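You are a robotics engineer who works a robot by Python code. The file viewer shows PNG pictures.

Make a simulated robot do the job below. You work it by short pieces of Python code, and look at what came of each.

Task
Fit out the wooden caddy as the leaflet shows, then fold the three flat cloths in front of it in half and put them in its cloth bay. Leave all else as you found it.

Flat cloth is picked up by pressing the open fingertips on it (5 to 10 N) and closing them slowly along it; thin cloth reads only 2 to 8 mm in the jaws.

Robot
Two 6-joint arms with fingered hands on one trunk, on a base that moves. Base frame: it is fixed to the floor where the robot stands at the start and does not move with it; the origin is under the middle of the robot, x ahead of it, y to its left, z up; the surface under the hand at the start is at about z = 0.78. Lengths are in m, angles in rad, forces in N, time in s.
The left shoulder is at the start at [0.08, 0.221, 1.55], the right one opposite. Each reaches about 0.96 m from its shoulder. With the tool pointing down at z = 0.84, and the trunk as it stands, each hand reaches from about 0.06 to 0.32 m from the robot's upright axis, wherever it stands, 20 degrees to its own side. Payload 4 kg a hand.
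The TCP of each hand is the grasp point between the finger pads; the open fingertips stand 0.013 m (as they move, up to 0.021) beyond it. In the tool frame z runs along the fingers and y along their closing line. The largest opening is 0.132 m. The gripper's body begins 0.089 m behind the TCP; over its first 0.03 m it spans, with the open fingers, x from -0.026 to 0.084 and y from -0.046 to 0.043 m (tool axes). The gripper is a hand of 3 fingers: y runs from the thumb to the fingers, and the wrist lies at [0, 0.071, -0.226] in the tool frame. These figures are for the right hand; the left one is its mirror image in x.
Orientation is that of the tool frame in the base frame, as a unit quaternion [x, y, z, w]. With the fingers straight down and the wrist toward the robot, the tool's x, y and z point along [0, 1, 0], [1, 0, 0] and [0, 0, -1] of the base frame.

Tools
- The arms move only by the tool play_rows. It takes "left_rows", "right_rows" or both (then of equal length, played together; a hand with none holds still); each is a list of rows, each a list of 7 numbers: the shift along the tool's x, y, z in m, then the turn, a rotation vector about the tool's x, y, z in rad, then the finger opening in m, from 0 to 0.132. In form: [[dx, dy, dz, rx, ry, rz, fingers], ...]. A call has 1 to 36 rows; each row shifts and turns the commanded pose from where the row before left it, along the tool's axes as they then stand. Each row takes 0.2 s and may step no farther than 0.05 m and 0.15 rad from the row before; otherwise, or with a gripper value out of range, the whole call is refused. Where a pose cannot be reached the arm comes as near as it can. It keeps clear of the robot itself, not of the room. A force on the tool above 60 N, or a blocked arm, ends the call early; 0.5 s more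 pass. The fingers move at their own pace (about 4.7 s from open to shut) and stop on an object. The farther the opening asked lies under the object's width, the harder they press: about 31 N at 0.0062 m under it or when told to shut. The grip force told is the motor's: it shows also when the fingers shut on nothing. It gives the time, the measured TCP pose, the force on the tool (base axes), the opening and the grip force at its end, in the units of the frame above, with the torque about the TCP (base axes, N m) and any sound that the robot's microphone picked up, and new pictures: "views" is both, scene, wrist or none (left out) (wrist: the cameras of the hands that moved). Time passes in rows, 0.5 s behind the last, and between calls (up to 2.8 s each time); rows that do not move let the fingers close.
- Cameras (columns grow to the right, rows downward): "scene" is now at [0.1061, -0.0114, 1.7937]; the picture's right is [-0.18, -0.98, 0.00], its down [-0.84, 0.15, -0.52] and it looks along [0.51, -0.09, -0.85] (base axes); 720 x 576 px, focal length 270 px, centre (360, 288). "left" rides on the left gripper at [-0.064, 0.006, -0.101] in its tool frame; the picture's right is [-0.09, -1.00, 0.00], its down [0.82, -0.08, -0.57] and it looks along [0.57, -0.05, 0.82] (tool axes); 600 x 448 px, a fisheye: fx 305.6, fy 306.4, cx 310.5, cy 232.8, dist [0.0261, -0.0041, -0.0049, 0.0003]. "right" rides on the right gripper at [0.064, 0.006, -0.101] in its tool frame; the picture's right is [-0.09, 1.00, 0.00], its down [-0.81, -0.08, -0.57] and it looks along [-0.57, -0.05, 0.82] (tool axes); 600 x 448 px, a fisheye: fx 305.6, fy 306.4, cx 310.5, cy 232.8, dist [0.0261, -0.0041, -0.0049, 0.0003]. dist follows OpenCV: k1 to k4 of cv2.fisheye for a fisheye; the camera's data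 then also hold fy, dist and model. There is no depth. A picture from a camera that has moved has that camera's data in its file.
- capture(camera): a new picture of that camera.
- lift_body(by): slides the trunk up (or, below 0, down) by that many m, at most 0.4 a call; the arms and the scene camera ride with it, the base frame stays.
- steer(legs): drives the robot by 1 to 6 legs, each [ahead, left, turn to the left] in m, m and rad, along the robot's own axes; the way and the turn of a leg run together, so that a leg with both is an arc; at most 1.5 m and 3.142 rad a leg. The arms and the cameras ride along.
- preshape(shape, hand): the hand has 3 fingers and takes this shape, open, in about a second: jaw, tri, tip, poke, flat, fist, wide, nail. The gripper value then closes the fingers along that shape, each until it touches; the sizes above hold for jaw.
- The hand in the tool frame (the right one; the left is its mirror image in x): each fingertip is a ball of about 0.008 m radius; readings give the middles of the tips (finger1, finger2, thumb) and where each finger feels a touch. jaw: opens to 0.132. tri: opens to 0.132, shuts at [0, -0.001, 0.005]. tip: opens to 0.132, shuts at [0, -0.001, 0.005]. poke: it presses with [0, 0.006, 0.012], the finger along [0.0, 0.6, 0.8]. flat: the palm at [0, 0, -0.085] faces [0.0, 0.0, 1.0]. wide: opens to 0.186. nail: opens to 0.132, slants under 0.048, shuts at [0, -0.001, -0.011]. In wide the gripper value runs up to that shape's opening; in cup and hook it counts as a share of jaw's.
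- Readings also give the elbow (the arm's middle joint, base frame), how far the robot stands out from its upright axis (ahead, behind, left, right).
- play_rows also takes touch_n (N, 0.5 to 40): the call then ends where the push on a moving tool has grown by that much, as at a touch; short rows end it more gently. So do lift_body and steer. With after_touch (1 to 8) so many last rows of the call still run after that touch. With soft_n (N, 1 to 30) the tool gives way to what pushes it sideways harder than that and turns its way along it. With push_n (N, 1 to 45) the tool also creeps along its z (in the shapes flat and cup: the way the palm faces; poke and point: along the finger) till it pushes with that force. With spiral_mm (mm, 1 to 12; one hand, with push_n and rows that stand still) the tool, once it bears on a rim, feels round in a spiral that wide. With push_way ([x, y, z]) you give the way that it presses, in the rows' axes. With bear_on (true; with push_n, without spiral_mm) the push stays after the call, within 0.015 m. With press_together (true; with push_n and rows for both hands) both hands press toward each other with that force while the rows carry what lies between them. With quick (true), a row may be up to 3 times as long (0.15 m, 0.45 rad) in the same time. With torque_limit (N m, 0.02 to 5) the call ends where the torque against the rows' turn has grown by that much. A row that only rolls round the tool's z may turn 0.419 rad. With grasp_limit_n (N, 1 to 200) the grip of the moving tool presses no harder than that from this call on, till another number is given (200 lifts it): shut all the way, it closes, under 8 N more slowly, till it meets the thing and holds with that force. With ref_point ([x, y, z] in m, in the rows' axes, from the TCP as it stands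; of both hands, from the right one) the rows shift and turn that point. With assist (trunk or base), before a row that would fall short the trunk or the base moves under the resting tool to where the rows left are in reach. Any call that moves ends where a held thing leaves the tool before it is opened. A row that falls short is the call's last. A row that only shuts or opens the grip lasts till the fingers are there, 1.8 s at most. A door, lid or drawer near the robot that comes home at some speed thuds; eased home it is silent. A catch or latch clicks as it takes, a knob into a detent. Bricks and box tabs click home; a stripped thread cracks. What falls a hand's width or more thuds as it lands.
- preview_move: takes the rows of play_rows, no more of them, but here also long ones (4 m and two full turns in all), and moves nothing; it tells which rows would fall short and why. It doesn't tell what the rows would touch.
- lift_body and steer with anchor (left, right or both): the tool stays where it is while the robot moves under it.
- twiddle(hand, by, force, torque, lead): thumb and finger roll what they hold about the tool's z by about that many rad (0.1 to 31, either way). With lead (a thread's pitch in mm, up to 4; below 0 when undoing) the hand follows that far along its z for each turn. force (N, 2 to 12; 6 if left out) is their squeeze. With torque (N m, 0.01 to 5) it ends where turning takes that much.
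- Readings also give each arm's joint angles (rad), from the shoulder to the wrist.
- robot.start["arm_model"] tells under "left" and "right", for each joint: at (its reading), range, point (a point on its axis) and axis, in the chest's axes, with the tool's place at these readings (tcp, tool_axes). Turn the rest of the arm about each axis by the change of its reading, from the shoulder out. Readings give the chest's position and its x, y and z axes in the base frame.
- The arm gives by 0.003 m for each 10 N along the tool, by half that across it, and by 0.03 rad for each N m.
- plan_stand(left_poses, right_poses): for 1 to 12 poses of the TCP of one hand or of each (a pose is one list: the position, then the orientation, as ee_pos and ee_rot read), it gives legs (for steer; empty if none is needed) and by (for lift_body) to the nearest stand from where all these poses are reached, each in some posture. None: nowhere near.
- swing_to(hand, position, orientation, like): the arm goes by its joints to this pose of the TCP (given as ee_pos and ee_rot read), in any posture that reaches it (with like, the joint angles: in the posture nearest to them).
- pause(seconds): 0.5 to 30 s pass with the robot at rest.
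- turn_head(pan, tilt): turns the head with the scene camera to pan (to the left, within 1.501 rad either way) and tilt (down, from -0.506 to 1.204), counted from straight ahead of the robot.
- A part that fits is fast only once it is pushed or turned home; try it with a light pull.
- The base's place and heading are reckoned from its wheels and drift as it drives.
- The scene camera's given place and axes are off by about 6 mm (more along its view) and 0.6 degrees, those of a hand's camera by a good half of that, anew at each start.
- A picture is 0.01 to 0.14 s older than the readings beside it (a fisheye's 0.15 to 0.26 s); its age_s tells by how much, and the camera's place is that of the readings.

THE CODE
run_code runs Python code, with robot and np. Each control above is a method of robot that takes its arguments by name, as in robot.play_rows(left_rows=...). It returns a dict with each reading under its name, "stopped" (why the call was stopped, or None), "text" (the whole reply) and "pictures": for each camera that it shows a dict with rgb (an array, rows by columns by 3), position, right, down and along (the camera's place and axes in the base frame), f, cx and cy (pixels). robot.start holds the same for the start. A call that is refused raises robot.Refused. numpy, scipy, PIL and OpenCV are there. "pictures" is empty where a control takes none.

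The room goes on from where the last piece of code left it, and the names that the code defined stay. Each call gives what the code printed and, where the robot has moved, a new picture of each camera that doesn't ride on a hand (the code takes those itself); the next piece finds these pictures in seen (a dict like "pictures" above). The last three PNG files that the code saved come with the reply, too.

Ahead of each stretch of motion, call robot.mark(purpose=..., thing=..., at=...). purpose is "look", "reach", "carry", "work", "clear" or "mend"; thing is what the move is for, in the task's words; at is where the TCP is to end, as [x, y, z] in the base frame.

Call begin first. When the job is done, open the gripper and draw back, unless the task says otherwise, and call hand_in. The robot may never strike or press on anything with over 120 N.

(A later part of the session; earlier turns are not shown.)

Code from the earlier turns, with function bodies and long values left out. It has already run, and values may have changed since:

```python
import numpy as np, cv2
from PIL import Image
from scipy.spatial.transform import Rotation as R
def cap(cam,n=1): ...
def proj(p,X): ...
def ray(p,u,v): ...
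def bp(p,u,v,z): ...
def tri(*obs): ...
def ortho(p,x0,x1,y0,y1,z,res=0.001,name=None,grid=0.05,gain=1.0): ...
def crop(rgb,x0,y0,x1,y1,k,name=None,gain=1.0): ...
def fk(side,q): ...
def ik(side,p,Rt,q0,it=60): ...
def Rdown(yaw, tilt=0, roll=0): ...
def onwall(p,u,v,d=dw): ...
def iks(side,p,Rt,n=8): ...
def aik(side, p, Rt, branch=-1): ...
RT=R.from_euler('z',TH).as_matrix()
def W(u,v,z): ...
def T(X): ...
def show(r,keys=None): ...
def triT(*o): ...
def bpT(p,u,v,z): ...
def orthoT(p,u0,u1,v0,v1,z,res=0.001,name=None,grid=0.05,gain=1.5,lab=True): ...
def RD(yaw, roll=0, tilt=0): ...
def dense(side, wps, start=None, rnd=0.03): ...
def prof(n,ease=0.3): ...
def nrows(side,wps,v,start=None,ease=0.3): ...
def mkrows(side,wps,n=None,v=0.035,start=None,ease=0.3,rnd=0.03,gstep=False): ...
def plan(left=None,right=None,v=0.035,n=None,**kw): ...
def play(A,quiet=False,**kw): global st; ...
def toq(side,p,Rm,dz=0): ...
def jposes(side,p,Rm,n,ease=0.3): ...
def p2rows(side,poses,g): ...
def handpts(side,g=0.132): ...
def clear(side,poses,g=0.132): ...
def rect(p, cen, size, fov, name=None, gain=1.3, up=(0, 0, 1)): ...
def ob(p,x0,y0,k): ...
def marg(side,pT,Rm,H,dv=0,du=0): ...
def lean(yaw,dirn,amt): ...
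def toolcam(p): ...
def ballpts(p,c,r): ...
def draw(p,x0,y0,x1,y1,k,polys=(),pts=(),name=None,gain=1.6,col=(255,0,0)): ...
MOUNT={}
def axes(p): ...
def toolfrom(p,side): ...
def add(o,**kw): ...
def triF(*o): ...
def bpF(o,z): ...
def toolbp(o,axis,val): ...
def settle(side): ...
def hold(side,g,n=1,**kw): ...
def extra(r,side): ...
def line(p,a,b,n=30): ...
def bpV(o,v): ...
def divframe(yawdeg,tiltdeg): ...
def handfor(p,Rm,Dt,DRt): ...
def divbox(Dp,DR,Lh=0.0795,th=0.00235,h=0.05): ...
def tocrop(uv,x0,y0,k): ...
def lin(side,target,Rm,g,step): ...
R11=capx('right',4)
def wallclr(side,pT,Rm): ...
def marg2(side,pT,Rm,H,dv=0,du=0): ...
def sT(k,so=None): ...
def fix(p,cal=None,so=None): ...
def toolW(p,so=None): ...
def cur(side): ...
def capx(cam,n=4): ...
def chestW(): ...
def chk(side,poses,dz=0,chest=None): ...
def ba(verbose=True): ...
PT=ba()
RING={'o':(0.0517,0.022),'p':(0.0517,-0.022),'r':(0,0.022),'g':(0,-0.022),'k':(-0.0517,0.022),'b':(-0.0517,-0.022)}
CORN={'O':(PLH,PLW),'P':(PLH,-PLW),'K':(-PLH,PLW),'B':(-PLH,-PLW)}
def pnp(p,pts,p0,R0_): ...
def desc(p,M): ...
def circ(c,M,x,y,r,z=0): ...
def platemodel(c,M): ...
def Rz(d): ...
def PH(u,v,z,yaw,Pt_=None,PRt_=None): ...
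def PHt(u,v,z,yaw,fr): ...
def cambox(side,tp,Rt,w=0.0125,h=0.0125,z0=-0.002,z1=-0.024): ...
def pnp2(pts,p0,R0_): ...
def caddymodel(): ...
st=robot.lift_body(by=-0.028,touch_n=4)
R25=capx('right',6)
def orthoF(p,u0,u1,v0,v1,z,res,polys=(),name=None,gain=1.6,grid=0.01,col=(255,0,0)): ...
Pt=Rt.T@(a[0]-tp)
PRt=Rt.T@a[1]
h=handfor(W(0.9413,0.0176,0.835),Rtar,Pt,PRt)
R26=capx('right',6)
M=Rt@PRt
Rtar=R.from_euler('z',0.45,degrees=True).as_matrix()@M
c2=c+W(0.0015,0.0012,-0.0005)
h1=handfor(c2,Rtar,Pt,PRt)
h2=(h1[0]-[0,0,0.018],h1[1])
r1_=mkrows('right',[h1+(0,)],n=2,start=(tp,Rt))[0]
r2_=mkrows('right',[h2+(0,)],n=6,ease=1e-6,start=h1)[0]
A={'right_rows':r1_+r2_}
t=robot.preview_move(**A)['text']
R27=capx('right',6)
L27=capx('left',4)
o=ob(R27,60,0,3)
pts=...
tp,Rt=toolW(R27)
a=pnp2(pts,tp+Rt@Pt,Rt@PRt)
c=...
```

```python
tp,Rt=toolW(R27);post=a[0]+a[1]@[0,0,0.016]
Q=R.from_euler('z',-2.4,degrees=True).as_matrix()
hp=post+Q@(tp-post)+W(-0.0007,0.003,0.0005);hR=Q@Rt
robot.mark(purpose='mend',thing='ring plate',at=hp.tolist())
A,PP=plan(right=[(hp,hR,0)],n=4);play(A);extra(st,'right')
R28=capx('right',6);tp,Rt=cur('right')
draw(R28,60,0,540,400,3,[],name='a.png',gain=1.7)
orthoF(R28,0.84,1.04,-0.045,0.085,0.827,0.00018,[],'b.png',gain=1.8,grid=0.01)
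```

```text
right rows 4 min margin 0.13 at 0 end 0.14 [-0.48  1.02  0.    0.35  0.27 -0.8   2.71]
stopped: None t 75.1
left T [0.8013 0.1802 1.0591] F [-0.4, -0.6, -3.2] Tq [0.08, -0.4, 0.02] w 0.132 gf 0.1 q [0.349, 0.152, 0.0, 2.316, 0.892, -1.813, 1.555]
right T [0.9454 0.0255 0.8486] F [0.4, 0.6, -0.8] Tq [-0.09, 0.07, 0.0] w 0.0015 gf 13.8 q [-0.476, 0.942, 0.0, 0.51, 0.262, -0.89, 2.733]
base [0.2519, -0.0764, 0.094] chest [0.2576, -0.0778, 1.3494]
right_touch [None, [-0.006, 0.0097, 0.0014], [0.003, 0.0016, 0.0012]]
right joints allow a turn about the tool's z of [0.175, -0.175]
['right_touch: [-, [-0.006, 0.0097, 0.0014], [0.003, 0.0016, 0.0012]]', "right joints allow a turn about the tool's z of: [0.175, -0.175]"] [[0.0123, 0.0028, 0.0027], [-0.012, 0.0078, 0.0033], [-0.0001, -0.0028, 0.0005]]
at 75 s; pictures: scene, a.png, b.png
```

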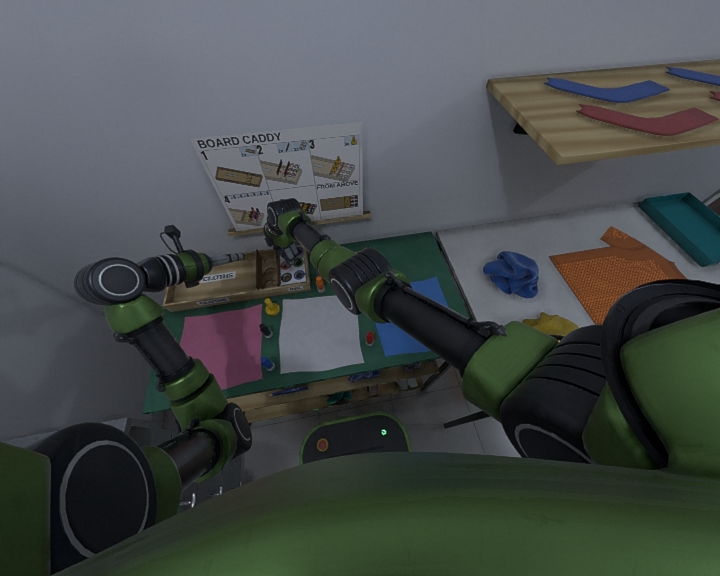

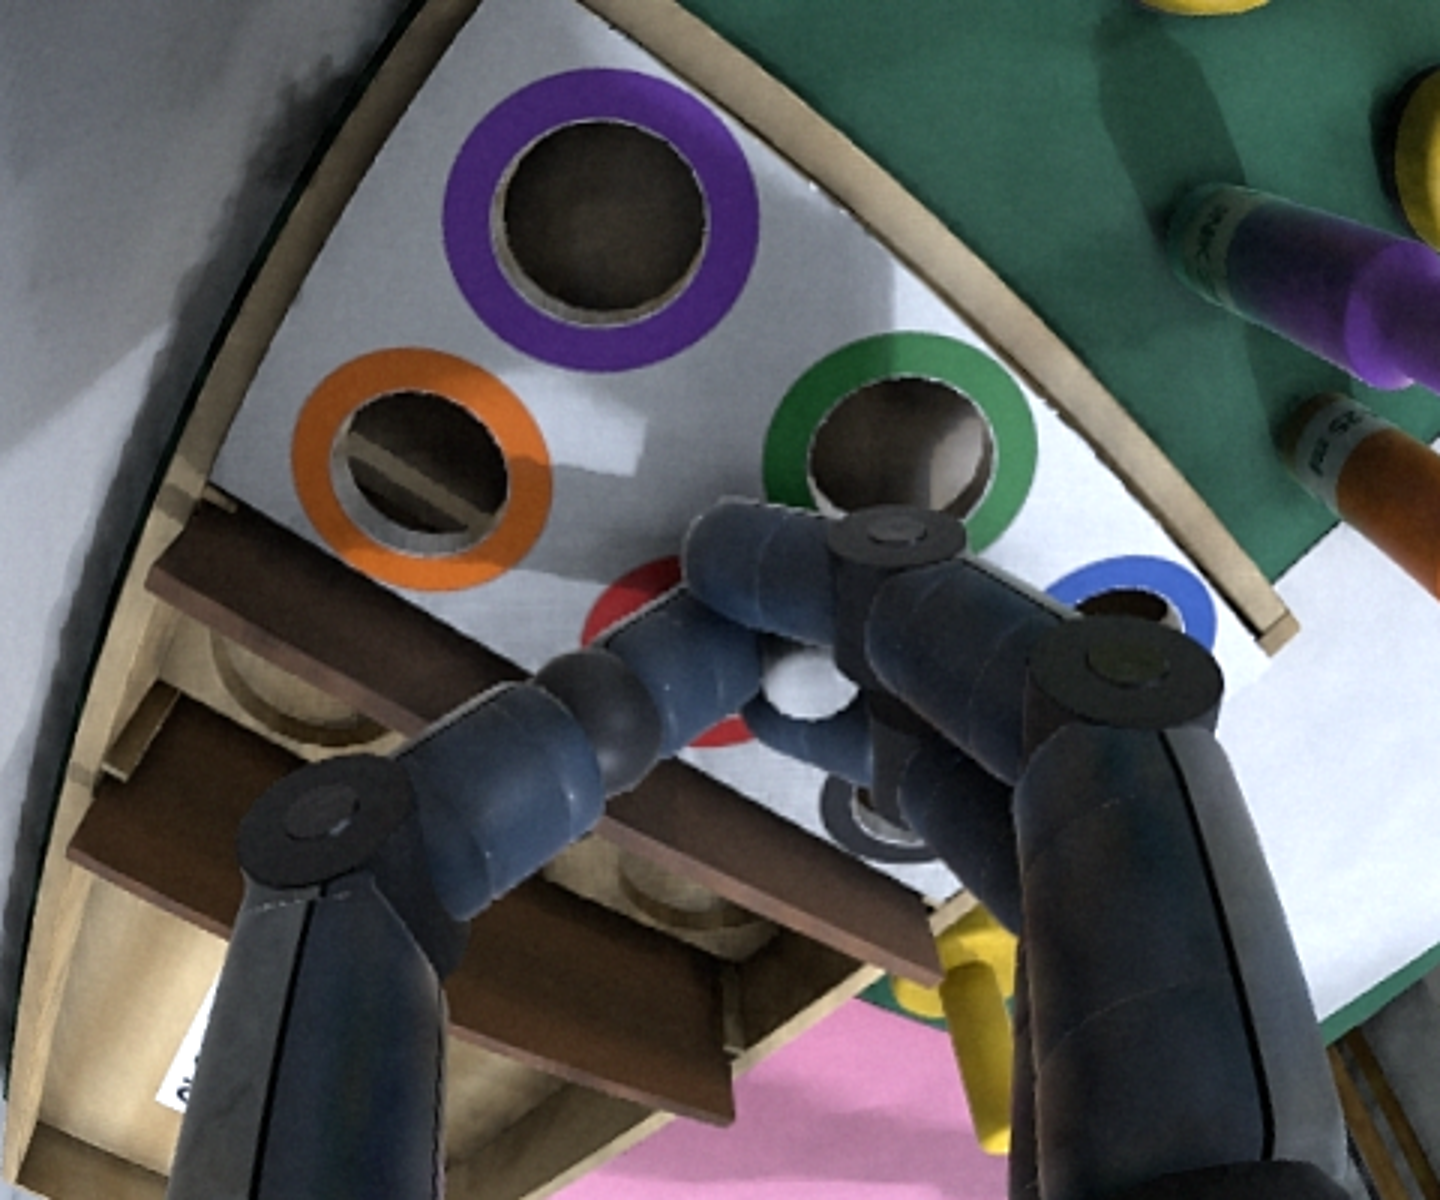

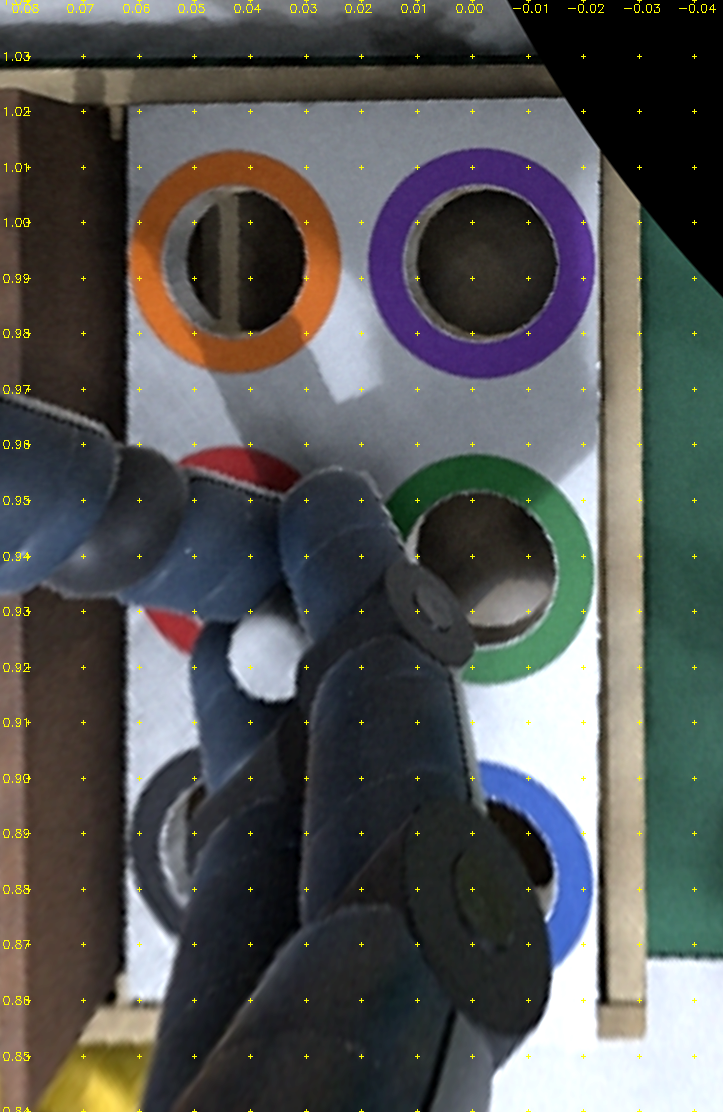

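```python
tp,Rt=cur('right')
A=lin('right',tp+W(-0.0004,-0.0017,-0.011),Rt,0,0.002)
robot.mark(purpose='carry',thing='ring plate',at=(tp-[0,0,0.008]).tolist())
t=robot.preview_move(**A)['text'];print(t)
if t.startswith('every'):
    play(A,touch_n=4);extra(st,'right')
R29=capx('right',6);tp,Rt=cur('right');print(T(tp))
draw(R29,60,0,540,400,3,[],name='a.png',gain=1.7)
```

```text
every row is in reach
right fingertips at the last pose, as now bent (base frame): [[0.945, 0.097, 0.835], [0.924, 0.108, 0.835], [0.94, 0.109, 0.837]]
stopped: None t 77.1
left T [0.8013 0.1801 1.0591] F [-0.6, 0.0, -3.0] Tq [0.01, -0.41, -0.04] w 0.132 gf 0.0 q [0.349, 0.152, 0.0, 2.316, 0.892, -1.813, 1.555]
right T [0.9448 0.0246 0.8383] F [0.2, 0.6, -0.2] Tq [-0.08, 0.04, 0.02] w 0.0015 gf 14.7 q [-0.475, 0.962, 0.0, 0.443, 0.274, -0.843, 2.714]
base [0.2518, -0.0764, 0.094] chest [0.2576, -0.0779, 1.3494]
right_touch [None, [-0.0067, 0.01, 0.001], [0.0037, 0.0019, 0.0019]]
right joints allow a turn about the tool's z of [0.175, -0.175]
['right_touch: [-, [-0.0067, 0.01, 0.001], [0.0037, 0.0019, 0.0019]]', "right joints allow a turn about the tool's z of: [0.175, -0.175]"] [[0.0123, 0.0028, 0.0027], [-0.012, 0.0078, 0.0033], [-0.0001, -0.0028, 0.0005]]
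[0.94656914 0.02697002 0.83828059]
at 77 s; pictures: scene, a.png
```

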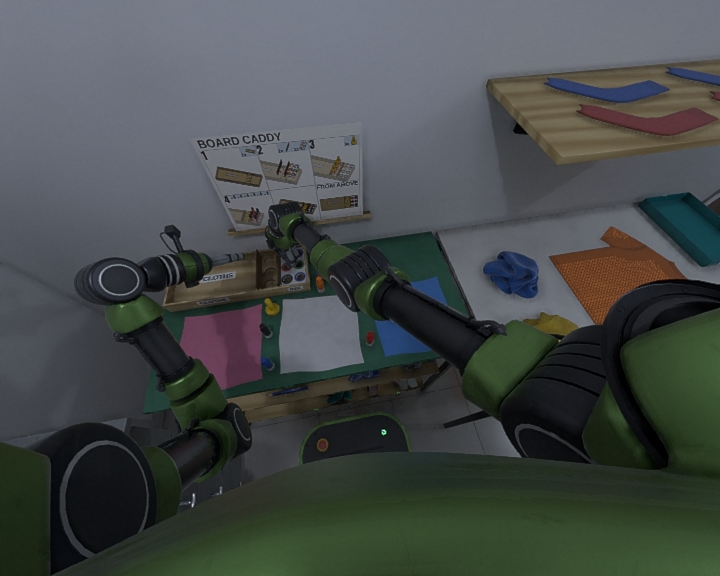

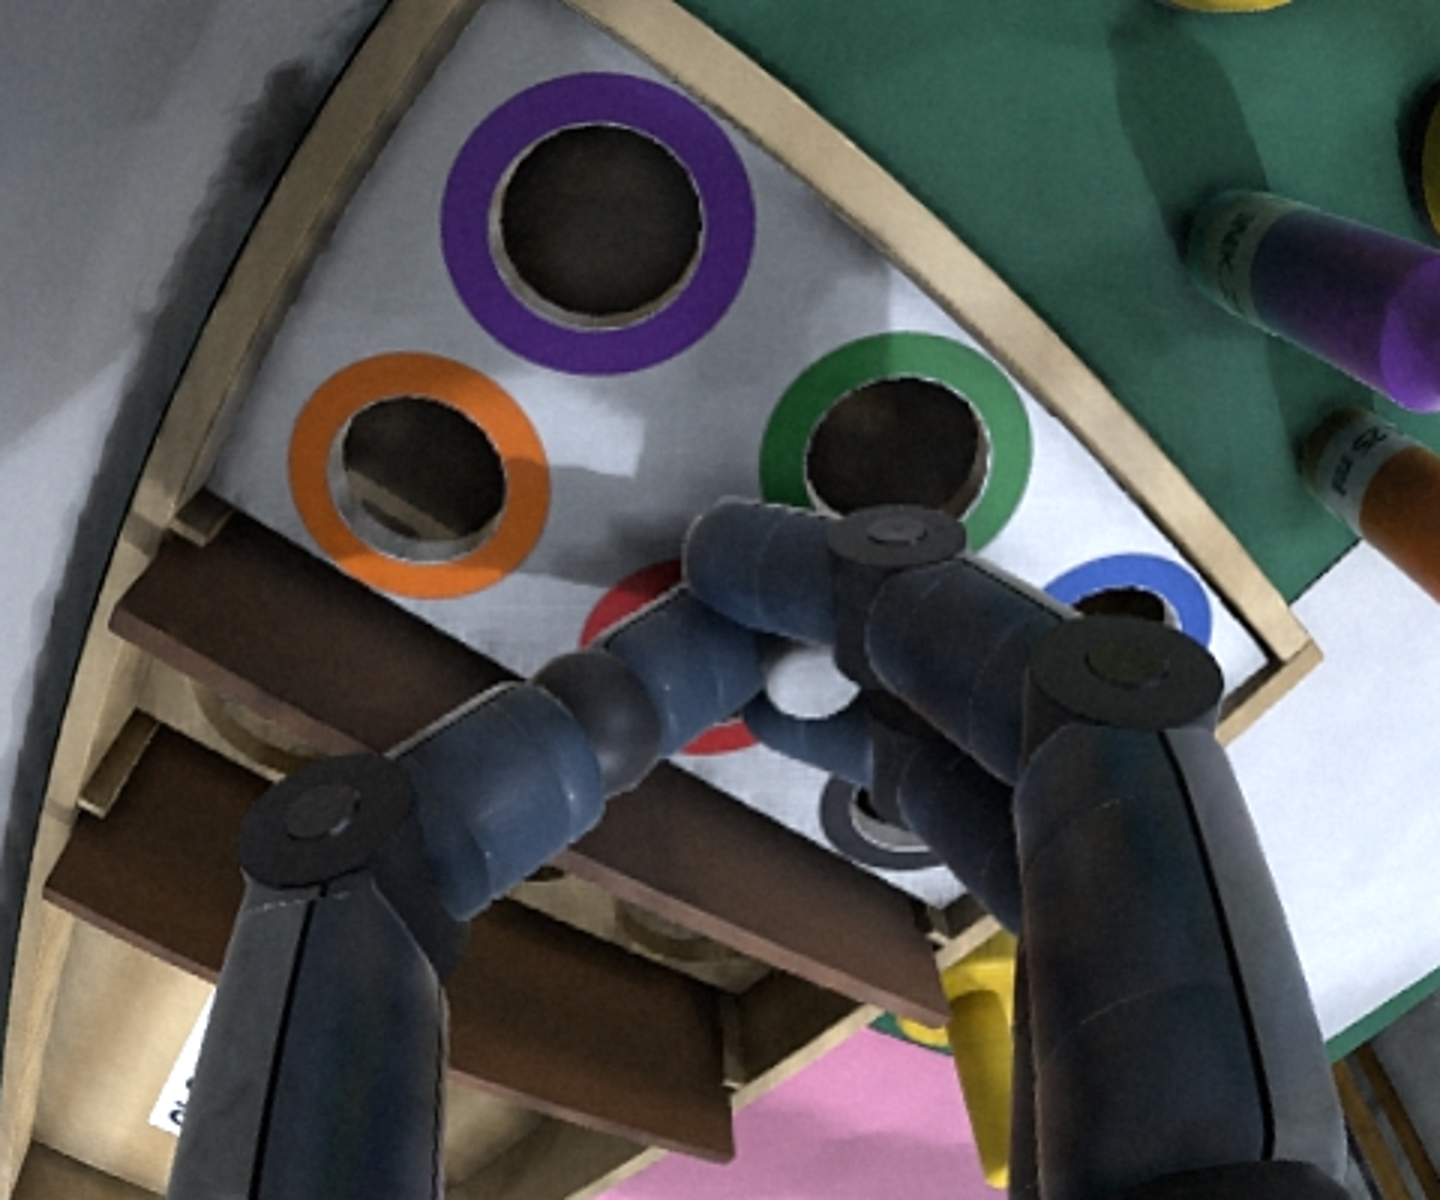

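```python
robot.mark(purpose='clear',thing='ring plate',at=(cur('right')[0]+[0,0,0.05]).tolist())
hold('right',0.024,1);extra(st,'right')
R30=capx('right',6)
draw(R30,60,0,540,400,3,[],name='a.png',gain=1.7)
```

```text
stopped: None t 79.6
left T [0.8013 0.1803 1.0591] F [-0.5, -0.1, -3.6] Tq [0.02, -0.45, -0.01] w 0.132 gf 0.1 q [0.349, 0.152, 0.0, 2.316, 0.892, -1.813, 1.555]
right T [0.944  0.0253 0.8378] F [0.4, 0.2, -0.2] Tq [-0.05, 0.07, 0.0] w 0.0238 gf 0.0 q [-0.476, 0.958, 0.0, 0.447, 0.272, -0.845, 2.717]
base [0.2518, -0.0765, 0.094] chest [0.2576, -0.0778, 1.3494]
left_mean force [-0.51, -0.04, -3.22]
right_mean force [1.67, 1.96, -0.15]
right joints allow a turn about the tool's z of [0.175, -0.175]
['right_mean force: [1.67, 1.96, -0.15]', "right joints allow a turn about the tool's z of: [0.175, -0.175]"] [[0.012, 0.0211, 0.0044], [-0.0123, 0.0206, 0.0055], [-0.0001, -0.0206, 0.0046]]
at 80 s; pictures: scene, a.png
```

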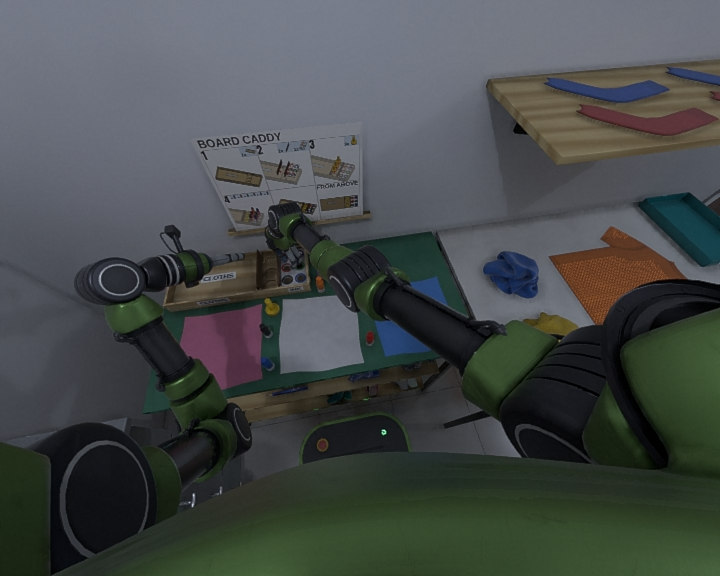

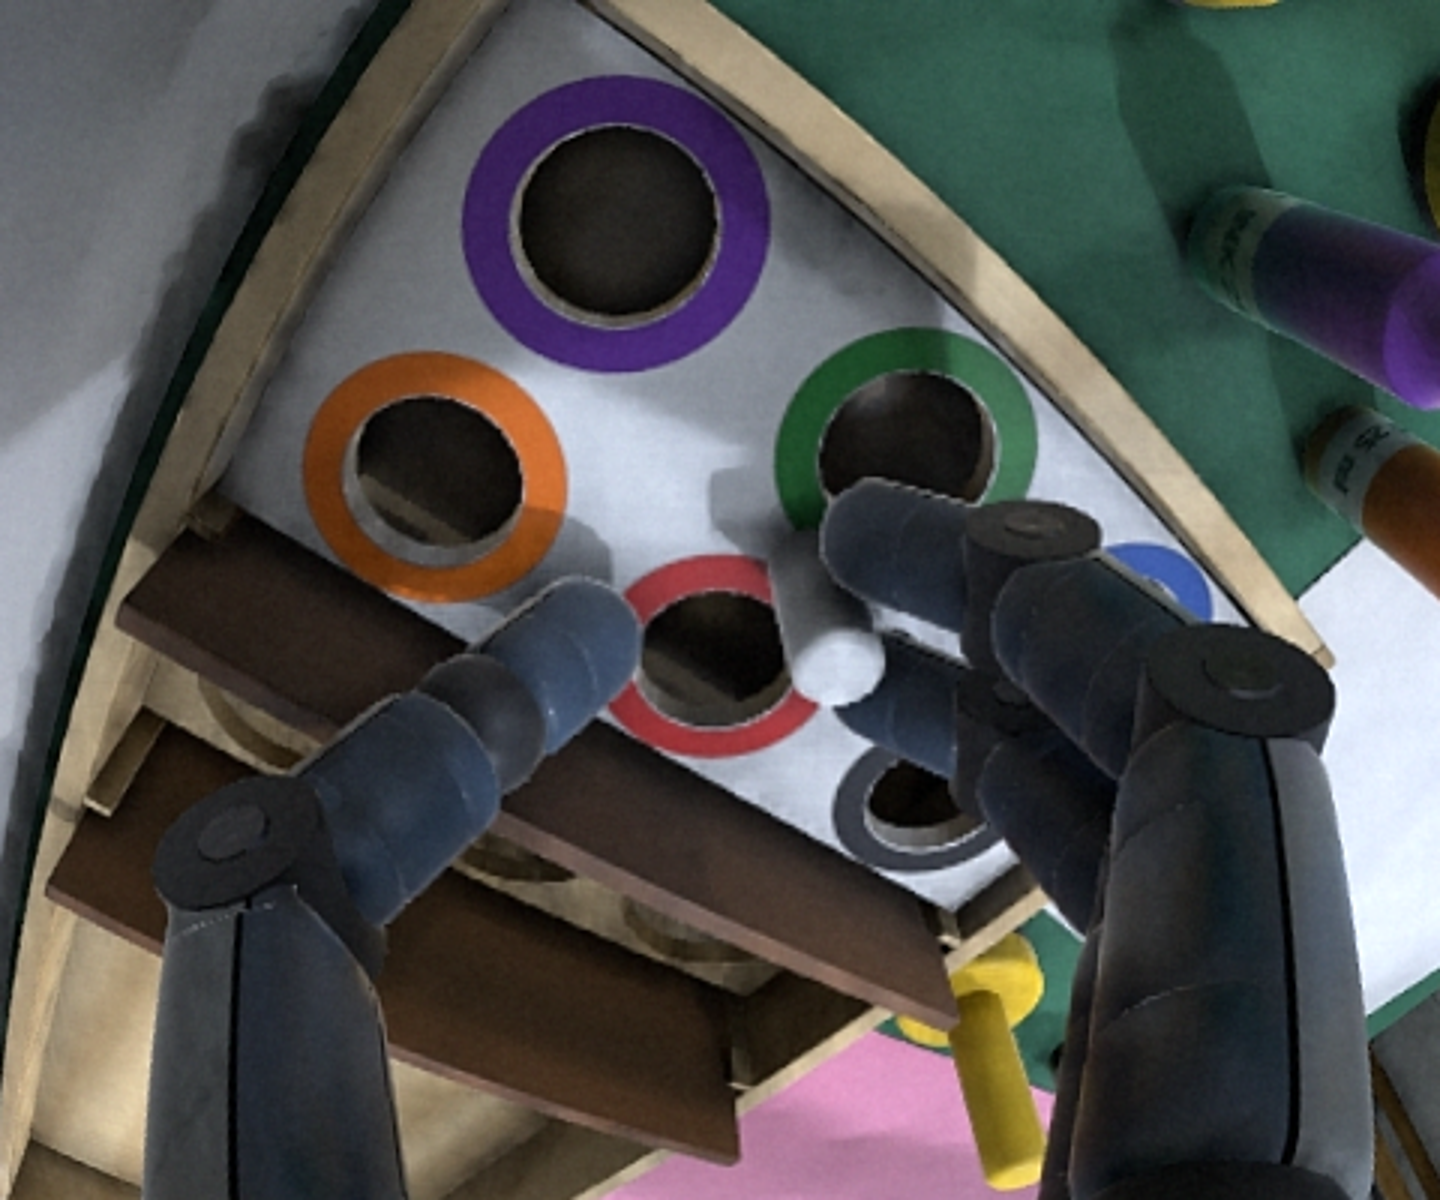

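```python
def RL(yaw,lean,tilt=4.5): return RD(yaw,-lean,tilt)   # left hand: lean>0 puts the fingers away from the camera side
print(T(RL(-90,10)[:,2]).round(2), T(RL(-90,10)@MOUNT['left'][0]).round(3), T(RD(-90,10,4.5)[:,2]).round(2))
```

```text
[-0.17 -0.08 -0.98] [-0.046  0.003  0.111] [ 0.17 -0.08 -0.98]
at 80 s; pictures: none, as the robot has not moved
```

```python
def RL(yaw,lean,tilt=4.5): return RD(yaw,lean,tilt)
items={k:PT[k+'t'] for k in ['pegA','pegB','pegC','pur','org','grn','red','blk','blu']}
seats={'k3':(0.992,0.102),'k2':(0.94,0.101),'k1':(0.888,0.10),'o':(0.992,0.04),'p':(0.992,-0.004),'r':(0.94,0.04),'g':(0.94,-0.004),'k':(0.888,0.04),'b':(0.888,-0.004)}
for dz in (0,-0.03):
  print('dz',dz)
  for lean_ in (10,):
    for k,p in list(items.items())+list(seats.items()):
        z0=0.846 if k in items else 0.858
        print(k,[(y,float(min(chk('left',[(W(p[0],p[1],z),RL(y,lean_)) for z in (z0,z0+0.065)],dz)[0]))) for y in (-85,-95,-110,-125,-140,-155,-170)])
for k in ['grn','red','blk','blu','pegB','pegA']:
    p=items[k];print('R',k,[(y,float(min(chk('right',[(W(p[0],p[1],z),RD(y,0,4.5)) for z in (0.85,0.91)])[0]))) for y in (-80,-95,-110,-125,-140)])
for k in 'rgkb':
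    p=seats[k];print('R',k,[(y,float(min(chk('right',[(W(p[0],p[1],z),RD(y,0,4.5)) for z in (0.865,0.92)])[0]))) for y in (-80,-95,-110,-125,-140)])
```

```text
dz 0
pegA [(-85, -1.0), (-95, 0.26), (-110, 0.37), (-125, 0.5), (-140, 0.62), (-155, 0.72), (-170, 0.46)]
pegB [(-85, -0.03), (-95, 0.06), (-110, 0.19), (-125, 0.32), (-140, 0.45), (-155, 0.55), (-170, 0.52)]
pegC [(-85, -0.01), (-95, 0.09), (-110, 0.22), (-125, 0.34), (-140, 0.44), (-155, 0.35), (-170, 0.09)]
pur [(-85, 0.03), (-95, 0.11), (-110, 0.25), (-125, 0.38), (-140, 0.5), (-155, 0.6), (-170, 0.4)]
org [(-85, -0.08), (-95, 0.02), (-110, 0.16), (-125, 0.29), (-140, 0.41), (-155, 0.51), (-170, 0.41)]
grn [(-85, -0.21), (-95, -0.13), (-110, 0.01), (-125, 0.15), (-140, 0.28), (-155, 0.4), (-170, 0.5)]
red [(-85, -0.44), (-95, -0.36), (-110, -0.22), (-125, -0.07), (-140, 0.08), (-155, 0.22), (-170, 0.34)]
blk [(-85, -0.06), (-95, 0.04), (-110, 0.18), (-125, 0.31), (-140, 0.33), (-155, 0.32), (-170, 0.05)]
blu [(-85, -0.12), (-95, -0.01), (-110, 0.11), (-125, 0.09), (-140, 0.07), (-155, 0.07), (-170, 0.05)]
k3 [(-85, 0.28), (-95, 0.36), (-110, 0.49), (-125, 0.6), (-140, 0.66), (-155, 0.38), (-170, 0.08)]
k2 [(-85, 0.16), (-95, 0.25), (-110, 0.38), (-125, 0.5), (-140, 0.59), (-155, 0.37), (-170, 0.09)]
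k1 [(-85, 0.08), (-95, 0.17), (-110, 0.3), (-125, 0.42), (-140, 0.51), (-155, 0.36), (-170, 0.09)]
o [(-85, 0.25), (-95, 0.33), (-110, 0.45), (-125, 0.57), (-140, 0.67), (-155, 0.48), (-170, 0.19)]
p [(-85, 0.25), (-95, 0.32), (-110, 0.44), (-125, 0.56), (-140, 0.67), (-155, 0.56), (-170, 0.27)]
r [(-85, 0.12), (-95, 0.21), (-110, 0.34), (-125, 0.46), (-140, 0.57), (-155, 0.47), (-170, 0.2)]
g [(-85, 0.11), (-95, 0.19), (-110, 0.32), (-125, 0.45), (-140, 0.55), (-155, 0.54), (-170, 0.27)]
k [(-85, 0.03), (-95, 0.12), (-110, 0.26), (-125, 0.38), (-140, 0.48), (-155, 0.46), (-170, 0.2)]
b [(-85, 0.01), (-95, 0.1), (-110, 0.23), (-125, 0.36), (-140, 0.47), (-155, 0.54), (-170, 0.28)]
dz -0.03
pegA [(-85, 0.13), (-95, 0.19), (-110, 0.31), (-125, 0.43), (-140, 0.55), (-155, 0.65), (-170, 0.44)]
pegB [(-85, -0.08), (-95, -0.0), (-110, 0.13), (-125, 0.26), (-140, 0.38), (-155, 0.49), (-170, 0.5)]
pegC [(-85, -0.07), (-95, 0.02), (-110, 0.15), (-125, 0.27), (-140, 0.36), (-155, 0.34), (-170, 0.1)]
pur [(-85, -0.03), (-95, 0.06), (-110, 0.19), (-125, 0.32), (-140, 0.43), (-155, 0.53), (-170, 0.39)]
org [(-85, -0.13), (-95, -0.04), (-110, 0.1), (-125, 0.23), (-140, 0.34), (-155, 0.44), (-170, 0.4)]
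grn [(-85, -0.27), (-95, -0.18), (-110, -0.05), (-125, 0.09), (-140, 0.22), (-155, 0.34), (-170, 0.43)]
red [(-85, -0.5), (-95, -0.41), (-110, -0.27), (-125, -0.13), (-140, 0.01), (-155, 0.14), (-170, 0.26)]
blk [(-85, -0.13), (-95, -0.03), (-110, 0.1), (-125, 0.22), (-140, 0.28), (-155, 0.28), (-170, 0.06)]
blu [(-85, -0.19), (-95, -0.09), (-110, 0.05), (-125, 0.03), (-140, 0.01), (-155, 0.01), (-170, 0.03)]
k3 [(-85, 0.22), (-95, 0.3), (-110, 0.42), (-125, 0.53), (-140, 0.63), (-155, 0.37), (-170, 0.08)]
k2 [(-85, 0.11), (-95, 0.2), (-110, 0.32), (-125, 0.43), (-140, 0.52), (-155, 0.36), (-170, 0.09)]
k1 [(-85, 0.02), (-95, 0.11), (-110, 0.24), (-125, 0.35), (-140, 0.43), (-155, 0.35), (-170, 0.09)]
o [(-85, 0.19), (-95, 0.27), (-110, 0.39), (-125, 0.51), (-140, 0.61), (-155, 0.47), (-170, 0.19)]
p [(-85, 0.18), (-95, 0.26), (-110, 0.38), (-125, 0.5), (-140, 0.6), (-155, 0.54), (-170, 0.26)]
r [(-85, 0.07), (-95, 0.16), (-110, 0.28), (-125, 0.4), (-140, 0.5), (-155, 0.45), (-170, 0.19)]
g [(-85, 0.05), (-95, 0.14), (-110, 0.26), (-125, 0.38), (-140, 0.49), (-155, 0.53), (-170, 0.27)]
k [(-85, -0.02), (-95, 0.07), (-110, 0.2), (-125, 0.31), (-140, 0.41), (-155, 0.45), (-170, 0.2)]
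b [(-85, -0.05), (-95, 0.04), (-110, 0.17), (-125, 0.29), (-140, 0.4), (-155, 0.48), (-170, 0.27)]
R grn [(-80, -0.0), (-95, 0.13), (-110, 0.25), (-125, 0.35), (-140, 0.28)]
R red [(-80, -0.03), (-95, 0.11), (-110, 0.23), (-125, 0.23), (-140, 0.16)]
R blk [(-80, 0.42), (-95, 0.49), (-110, 0.24), (-125, -0.02), (-140, 0.01)]
R blu [(-80, 0.38), (-95, 0.33), (-110, 0.09), (-125, -0.11), (-140, 0.14)]
R pegB [(-80, 0.18), (-95, 0.31), (-110, 0.42), (-125, 0.49), (-140, 0.24)]
R pegA [(-80, 0.34), (-95, 0.49), (-110, 0.6), (-125, 0.56), (-140, 0.28)]
R r [(-80, -1.0), (-95, -1.0), (-110, 0.18), (-125, 0.34), (-140, 0.07)]
R g [(-80, -1.0), (-95, 0.34), (-110, 0.48), (-125, 0.41), (-140, 0.12)]
R k [(-80, 0.48), (-95, 0.58), (-110, 0.56), (-125, 0.29), (-140, 0.0)]
R b [(-80, 0.39), (-95, 0.5), (-110, 0.6), (-125, 0.34), (-140, 0.06)]
at 80 s; pictures: none, as the robot has not moved
```

```python
def toq(side,p,Rm,dz=0):
    c,C=chestW();return aik(side,C.T@(p-c-[0,0,dz]),C.T@Rm,-1 if st[side+'_joint angles'][5]<0 else 1)[0]
def jposes(side,p,Rm,n,ease=0.3):
    c,C=chestW();p0,R0_=cur(side); q0=toq(side,p0,R0_); q1=toq(side,p,Rm)
    f=lambda q:(c+C@fk(side,q)[0],C@fk(side,q)[1])
    e0=p0-f(q0)[0]; e1=p-f(q1)[0]; out=[]
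    r0=R.from_matrix(R0_@f(q0)[1].T).as_rotvec(); r1=R.from_matrix(Rm@f(q1)[1].T).as_rotvec()
    for t in prof(n,ease):
        x,M=f(q0+(q1-q0)*t); out.append((x+e0*(1-t)+e1*t,R.from_rotvec(r0*(1-t)+r1*t).as_matrix()@M))
    return out
n=34
pc=PT['pegCt']
PL=jposes('left',W(pc[0]-0.002,pc[1],0.885),RL(-110,10),n,ease=0.2)
tp,Rt=cur('right');t=T(tp)
rr,PR=mkrows('right',[(tp+W(-0.003,-0.001,0.03),Rt,0.028),(W(0.925,0.0,0.895),RD(-128,6,4.5),0.028),(W(0.90,-0.18,0.91),RD(-110,14,4.5),0.028),(W(0.86,-0.35,0.92),RD(-97,18,4.5),0.028)],n=22,rnd=0.03)
PR=PR+[PR[-1]]*(n-22);rr=rr+[[0,0,0,0,0,0,0.028]]*(n-22)
lr=p2rows('left',PL,0.03);print(np.linalg.norm(np.array(lr)[:,3:6],axis=1).max(),np.linalg.norm(np.array(lr)[:,:3],axis=1).max())
print(np.array([T(p) for p,_ in PL[::3]]).round(3),clear('left',PL,0.08),chk('left',PL)[0].min(),chk('right',PR)[0].min())
def armpts(side,p,Rm):
    q=toq(side,p,Rm);c,C=chestW();pts=fk(side,q)[2];e=c+C@pts[3];w=c+C@pts[5]
    return np.vstack([np.linspace(e,w,6),np.linspace(w,p+Rm@[0,0,-0.1],4),[p+Rm@[0,0,-0.04]],[p+Rm@MOUNT[side][0]]])
def mind(PL,PR): return np.array([np.linalg.norm(armpts('left',*a)[:,None]-armpts('right',*b)[None],axis=2).min() for a,b in zip(PL,PR)]).round(2)
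print(mind(PL,PR))
A={'left_rows':lr,'right_rows':rr};print(robot.preview_move(**A)['text'])
```

```text
0.13743237490276888 0.014208918844831038
[[0.804 0.183 1.059]
 [0.82  0.188 1.059]
 [0.845 0.19  1.058]
 [0.867 0.181 1.056]
 [0.882 0.163 1.049]
 [0.889 0.138 1.034]
 [0.888 0.113 1.01 ]
 [0.877 0.092 0.978]
 [0.857 0.08  0.944]
 [0.829 0.081 0.911]
 [0.804 0.091 0.891]
 [0.792 0.098 0.885]] zmin 0.866 umax 0.926 0.2 0.15
[0.24 0.24 0.23 0.23 0.22 0.22 0.23 0.24 0.25 0.27 0.28 0.29 0.3  0.32
 0.33 0.35 0.36 0.38 0.39 0.4  0.41 0.42 0.42 0.43 0.43 0.44 0.44 0.44
 0.44 0.44 0.43 0.43 0.42 0.42]
every row is in reach
left fingertips at the last pose, as now bent (base frame): [[0.751, 0.096, 0.883], [0.774, 0.09, 0.888], [0.801, 0.236, 0.875]]
right fingertips at the last pose, as now bent (base frame): [[0.897, -0.298, 0.922], [0.874, -0.298, 0.914], [0.887, -0.256, 0.915]]
at 80 s; pictures: scene
```

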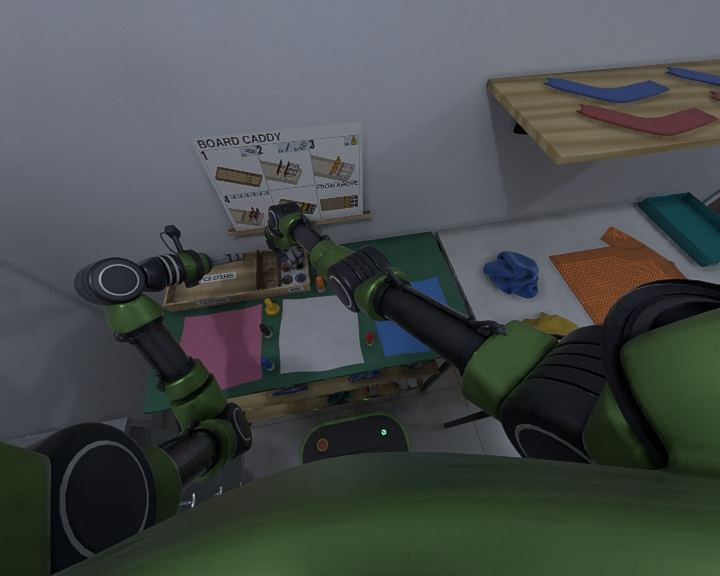

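```python
robot.mark(purpose='reach',thing='first yellow peg',at=W(pc[0],pc[1],0.845).tolist())
play(A)
L31=capx('left',6);R31=capx('right',6);S31=capx('scene',4);print(T(cur('left')[0]),st['left_fingertips'])
crop(L31['rgb'],0,0,600,448,2.5,'a.png',gain=1.4);crop(R31['rgb'],0,0,600,448,2.2,'b.png',gain=1.5)
```

```text
stopped: None t 87.5
left T [0.7922 0.0951 0.8848] F [0.2, -0.9, -0.1] Tq [0.14, 0.03, 0.03] w 0.0299 gf 0.0 q [-0.152, 0.154, 0.0, 1.909, -0.583, -1.731, -1.895]
right T [ 0.8576 -0.3533  0.9214] F [-0.6, 0.8, 0.6] Tq [-0.11, -0.08, -0.06] w 0.0264 gf 0.1 q [0.168, 0.291, 0.0, 1.813, 0.646, -1.78, 1.649]
base [0.2518, -0.0764, 0.094] chest [0.2571, -0.0798, 1.3494]
left joints allow a turn about the tool's z of [1.047, -0.349]
right joints allow a turn about the tool's z of [1.396, -0.349]
[0.79213605 0.09738762 0.88550898] [[-0.0116, 0.0224, 0.0052], [0.0119, 0.0233, 0.0046], [-0.0002, -0.0242, 0.0042]]
at 88 s; pictures: scene, a.png, b.png
```

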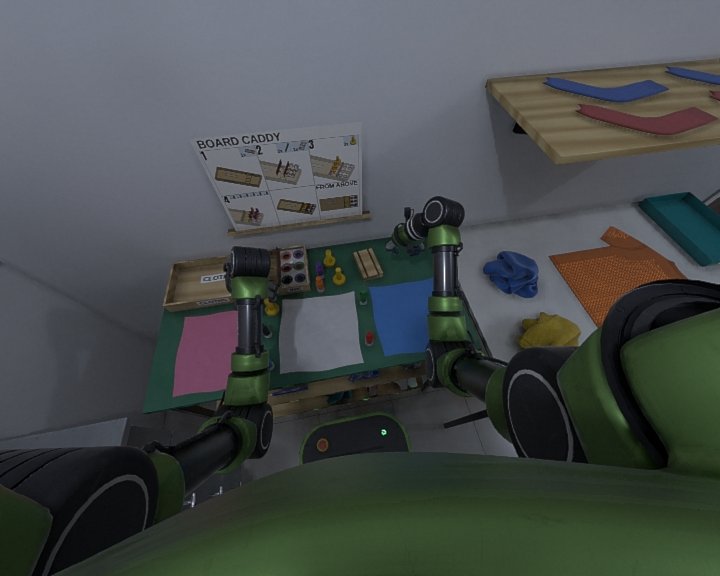

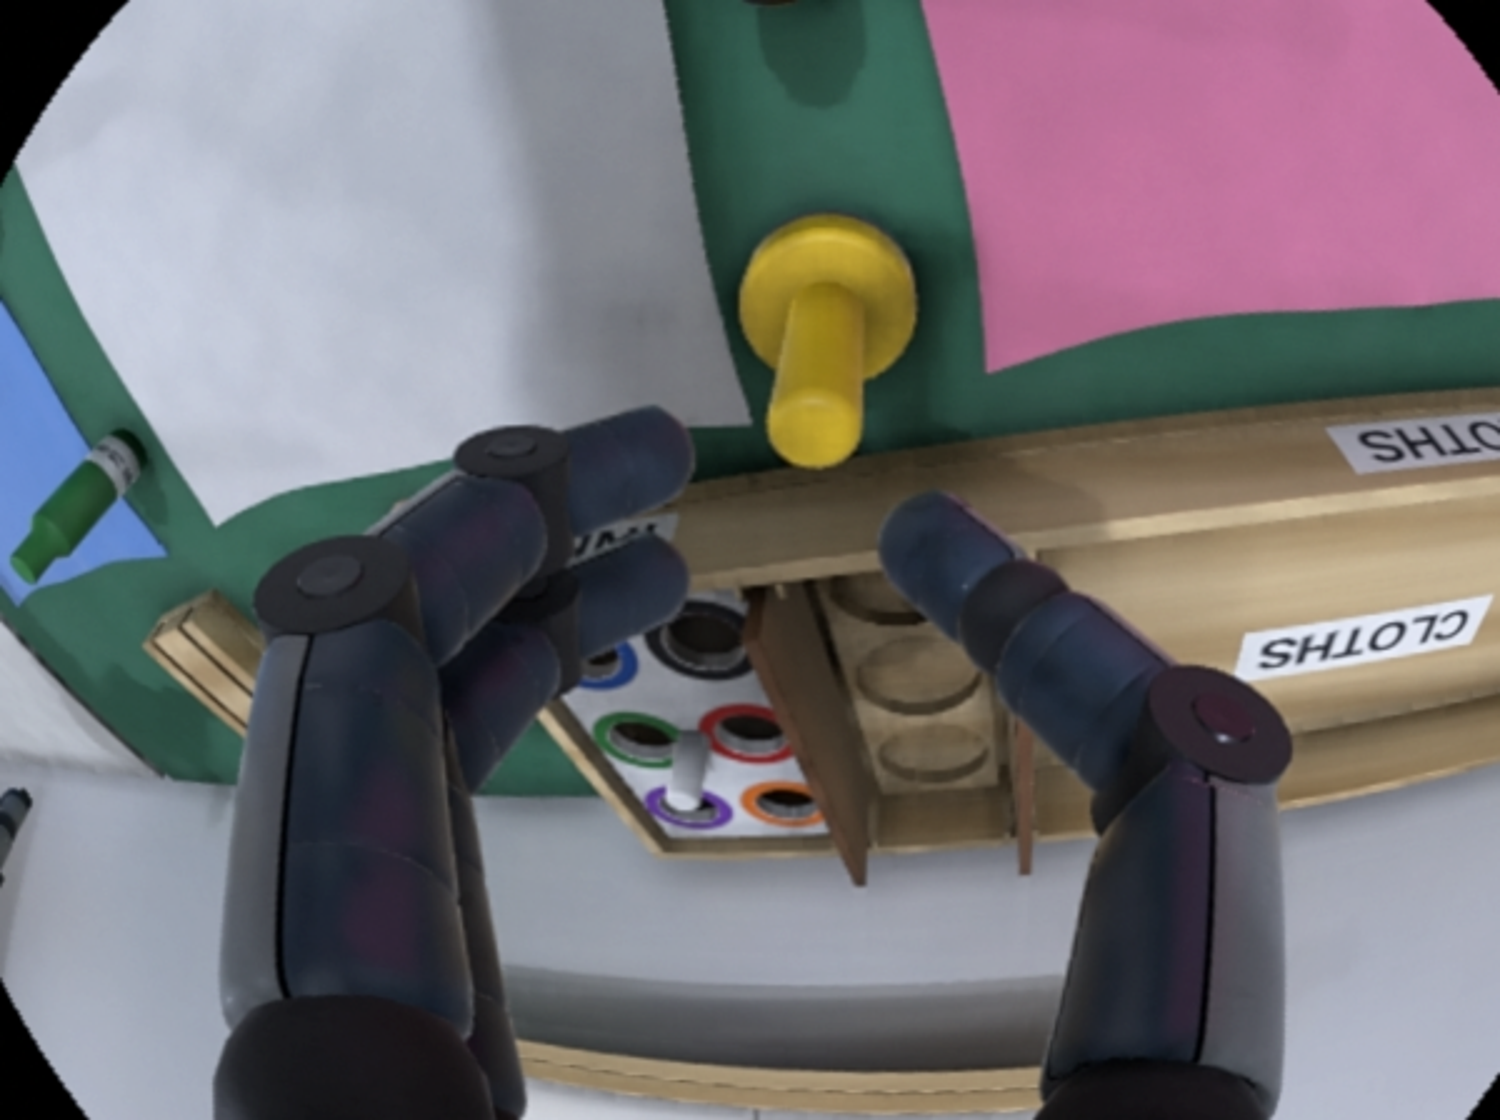

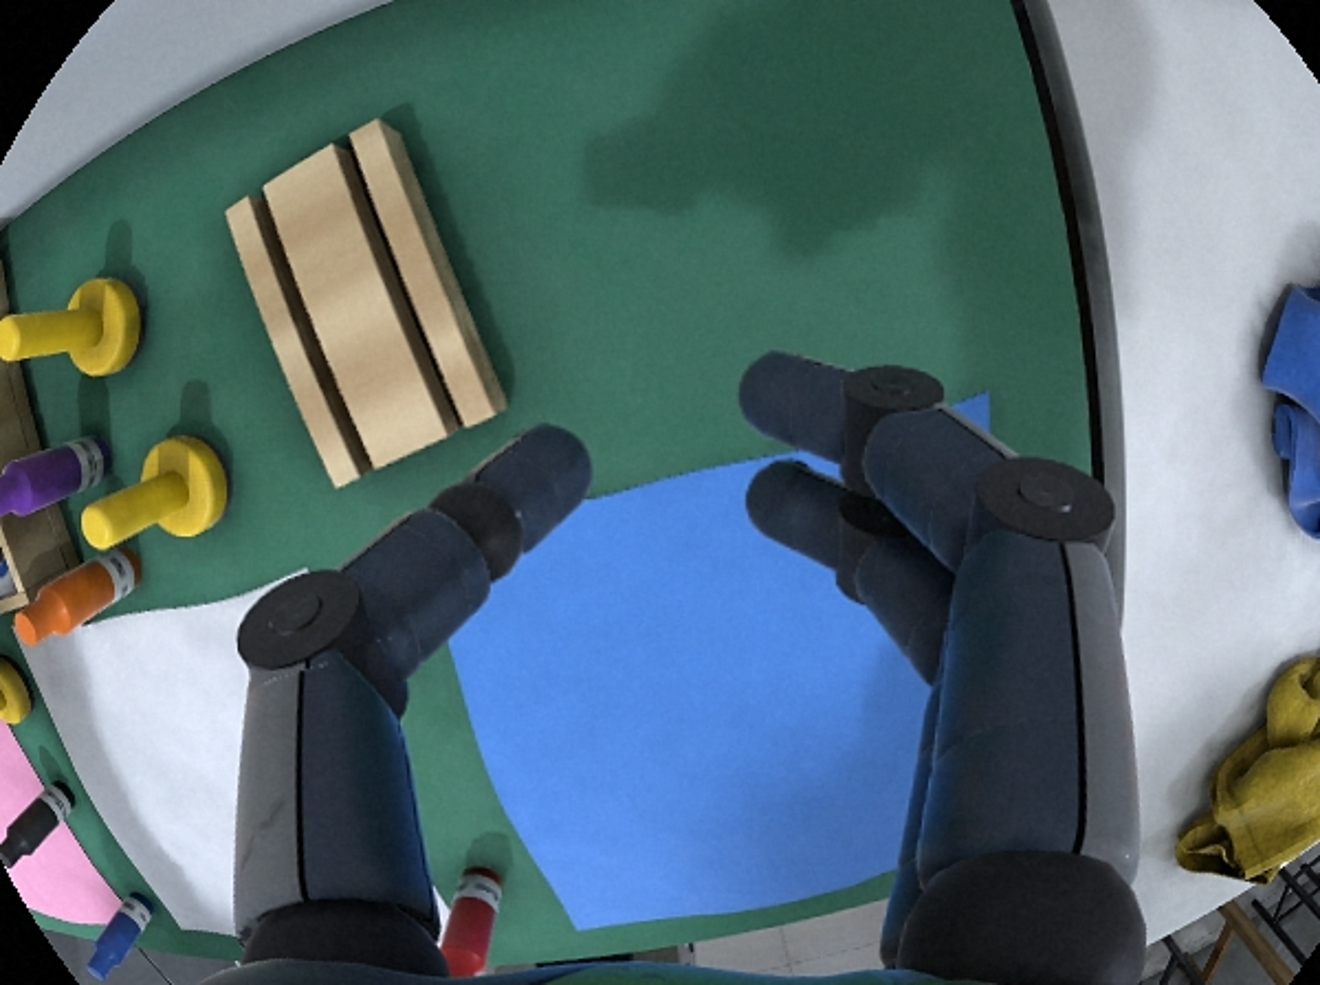

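```python
add(ob(L31,0,0,2.5),wFL=(751,427),pkFR=(987,373),wFR=(217,527),bFL=(166,555),pegCt=(814,432),grnt=(24,567))
add(ob(R31,0,0,2.2),wFR=(306,569),bFR=(989,392),pegBt=(96,527),orgt=(26,628),blut=(97,966))
PT=ba(False);print();print({k:PT[k].round(4) for k in ['pegAt','pegBt','pegCt','purt','orgt','grnt','redt','blkt','blut','wFL','pkFR','k1','k2','k3']})
PEG=[(0.002,0.0205),(0.016,0.0205),(0.018,0.008),(0.069,0.008)]
BOT=[(0,0.0115),(0.058,0.0115),(0.061,0.0075),(0.076,0.0075)]
def model(shape,base,M=None):
    M=RT if M is None else M
    return [circ(base,M,0,0,r,z) for z,r in shape]
pc=PT['pegCt']
a=draw(L31,250,60,400,240,6,[proj(fix(L31),b) for b in model(PEG,W(pc[0],pc[1],0.7815))]+[ballpts(fix(L31),toolW(L31)[0]+toolW(L31)[1]@t,0.008) for t in L31['tips']],gain=1.4)
pa=PT['pegAt'];pu=PT['purt']
b=draw(R11,10,80,160,260,6,[proj(fix(R11),b) for b in model(PEG,W(pa[0],pa[1],0.7815))+model(BOT,W(pu[0],pu[1],0.7815))],gain=1.6)
Image.fromarray(np.hstack([a,b])).save('a.png')
```

```text
{'right': array([ 0.0022,  0.0011, -0.0014, -0.0044, -0.0045, -0.0005]), 'left': array([-0.0006,  0.0007,  0.0014,  0.001 , -0.0072,  0.001 ]), 'scene': array([ 0.0047,  0.0005, -0.0057, -0.0075,  0.0008, -0.002 ])} {0: array([0., 0., 0.]), 1: array([-0.0001,  0.0014, -0.0004])} rms 0.8336738565907975
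tip [1.5 1.3] tip [-0.   2.3] tip [1.8 3.1] tip [ 0.5 -1.4] tip [ 1.8 -0.3] tip [2.6 1.8] 
{'pegAt': array([ 0.9565, -0.1136,  0.8503]), 'pegBt': array([ 0.8744, -0.1366,  0.8503]), 'pegCt': array([0.7945, 0.0981, 0.8499]), 'purt': array([ 0.9011, -0.0759,  0.8572]), 'orgt': array([ 0.8454, -0.0702,  0.8574]), 'grnt': array([ 0.7711, -0.2063,  0.8568]), 'redt': array([ 0.6283, -0.1975,  0.857 ]), 'blkt': array([0.7078, 0.1114, 0.8569]), 'blut': array([0.6056, 0.1061, 0.857 ]), 'wFL': array([0.831 , 0.0654, 0.7826]), 'pkFR': array([0.8258, 0.1362, 0.7829]), 'k1': array([0.888 , 0.1002, 0.7976]), 'k2': array([0.9394, 0.1011, 0.7977]), 'k3': array([0.9914, 0.1017, 0.7977])}
at 88 s; pictures: a.png
```

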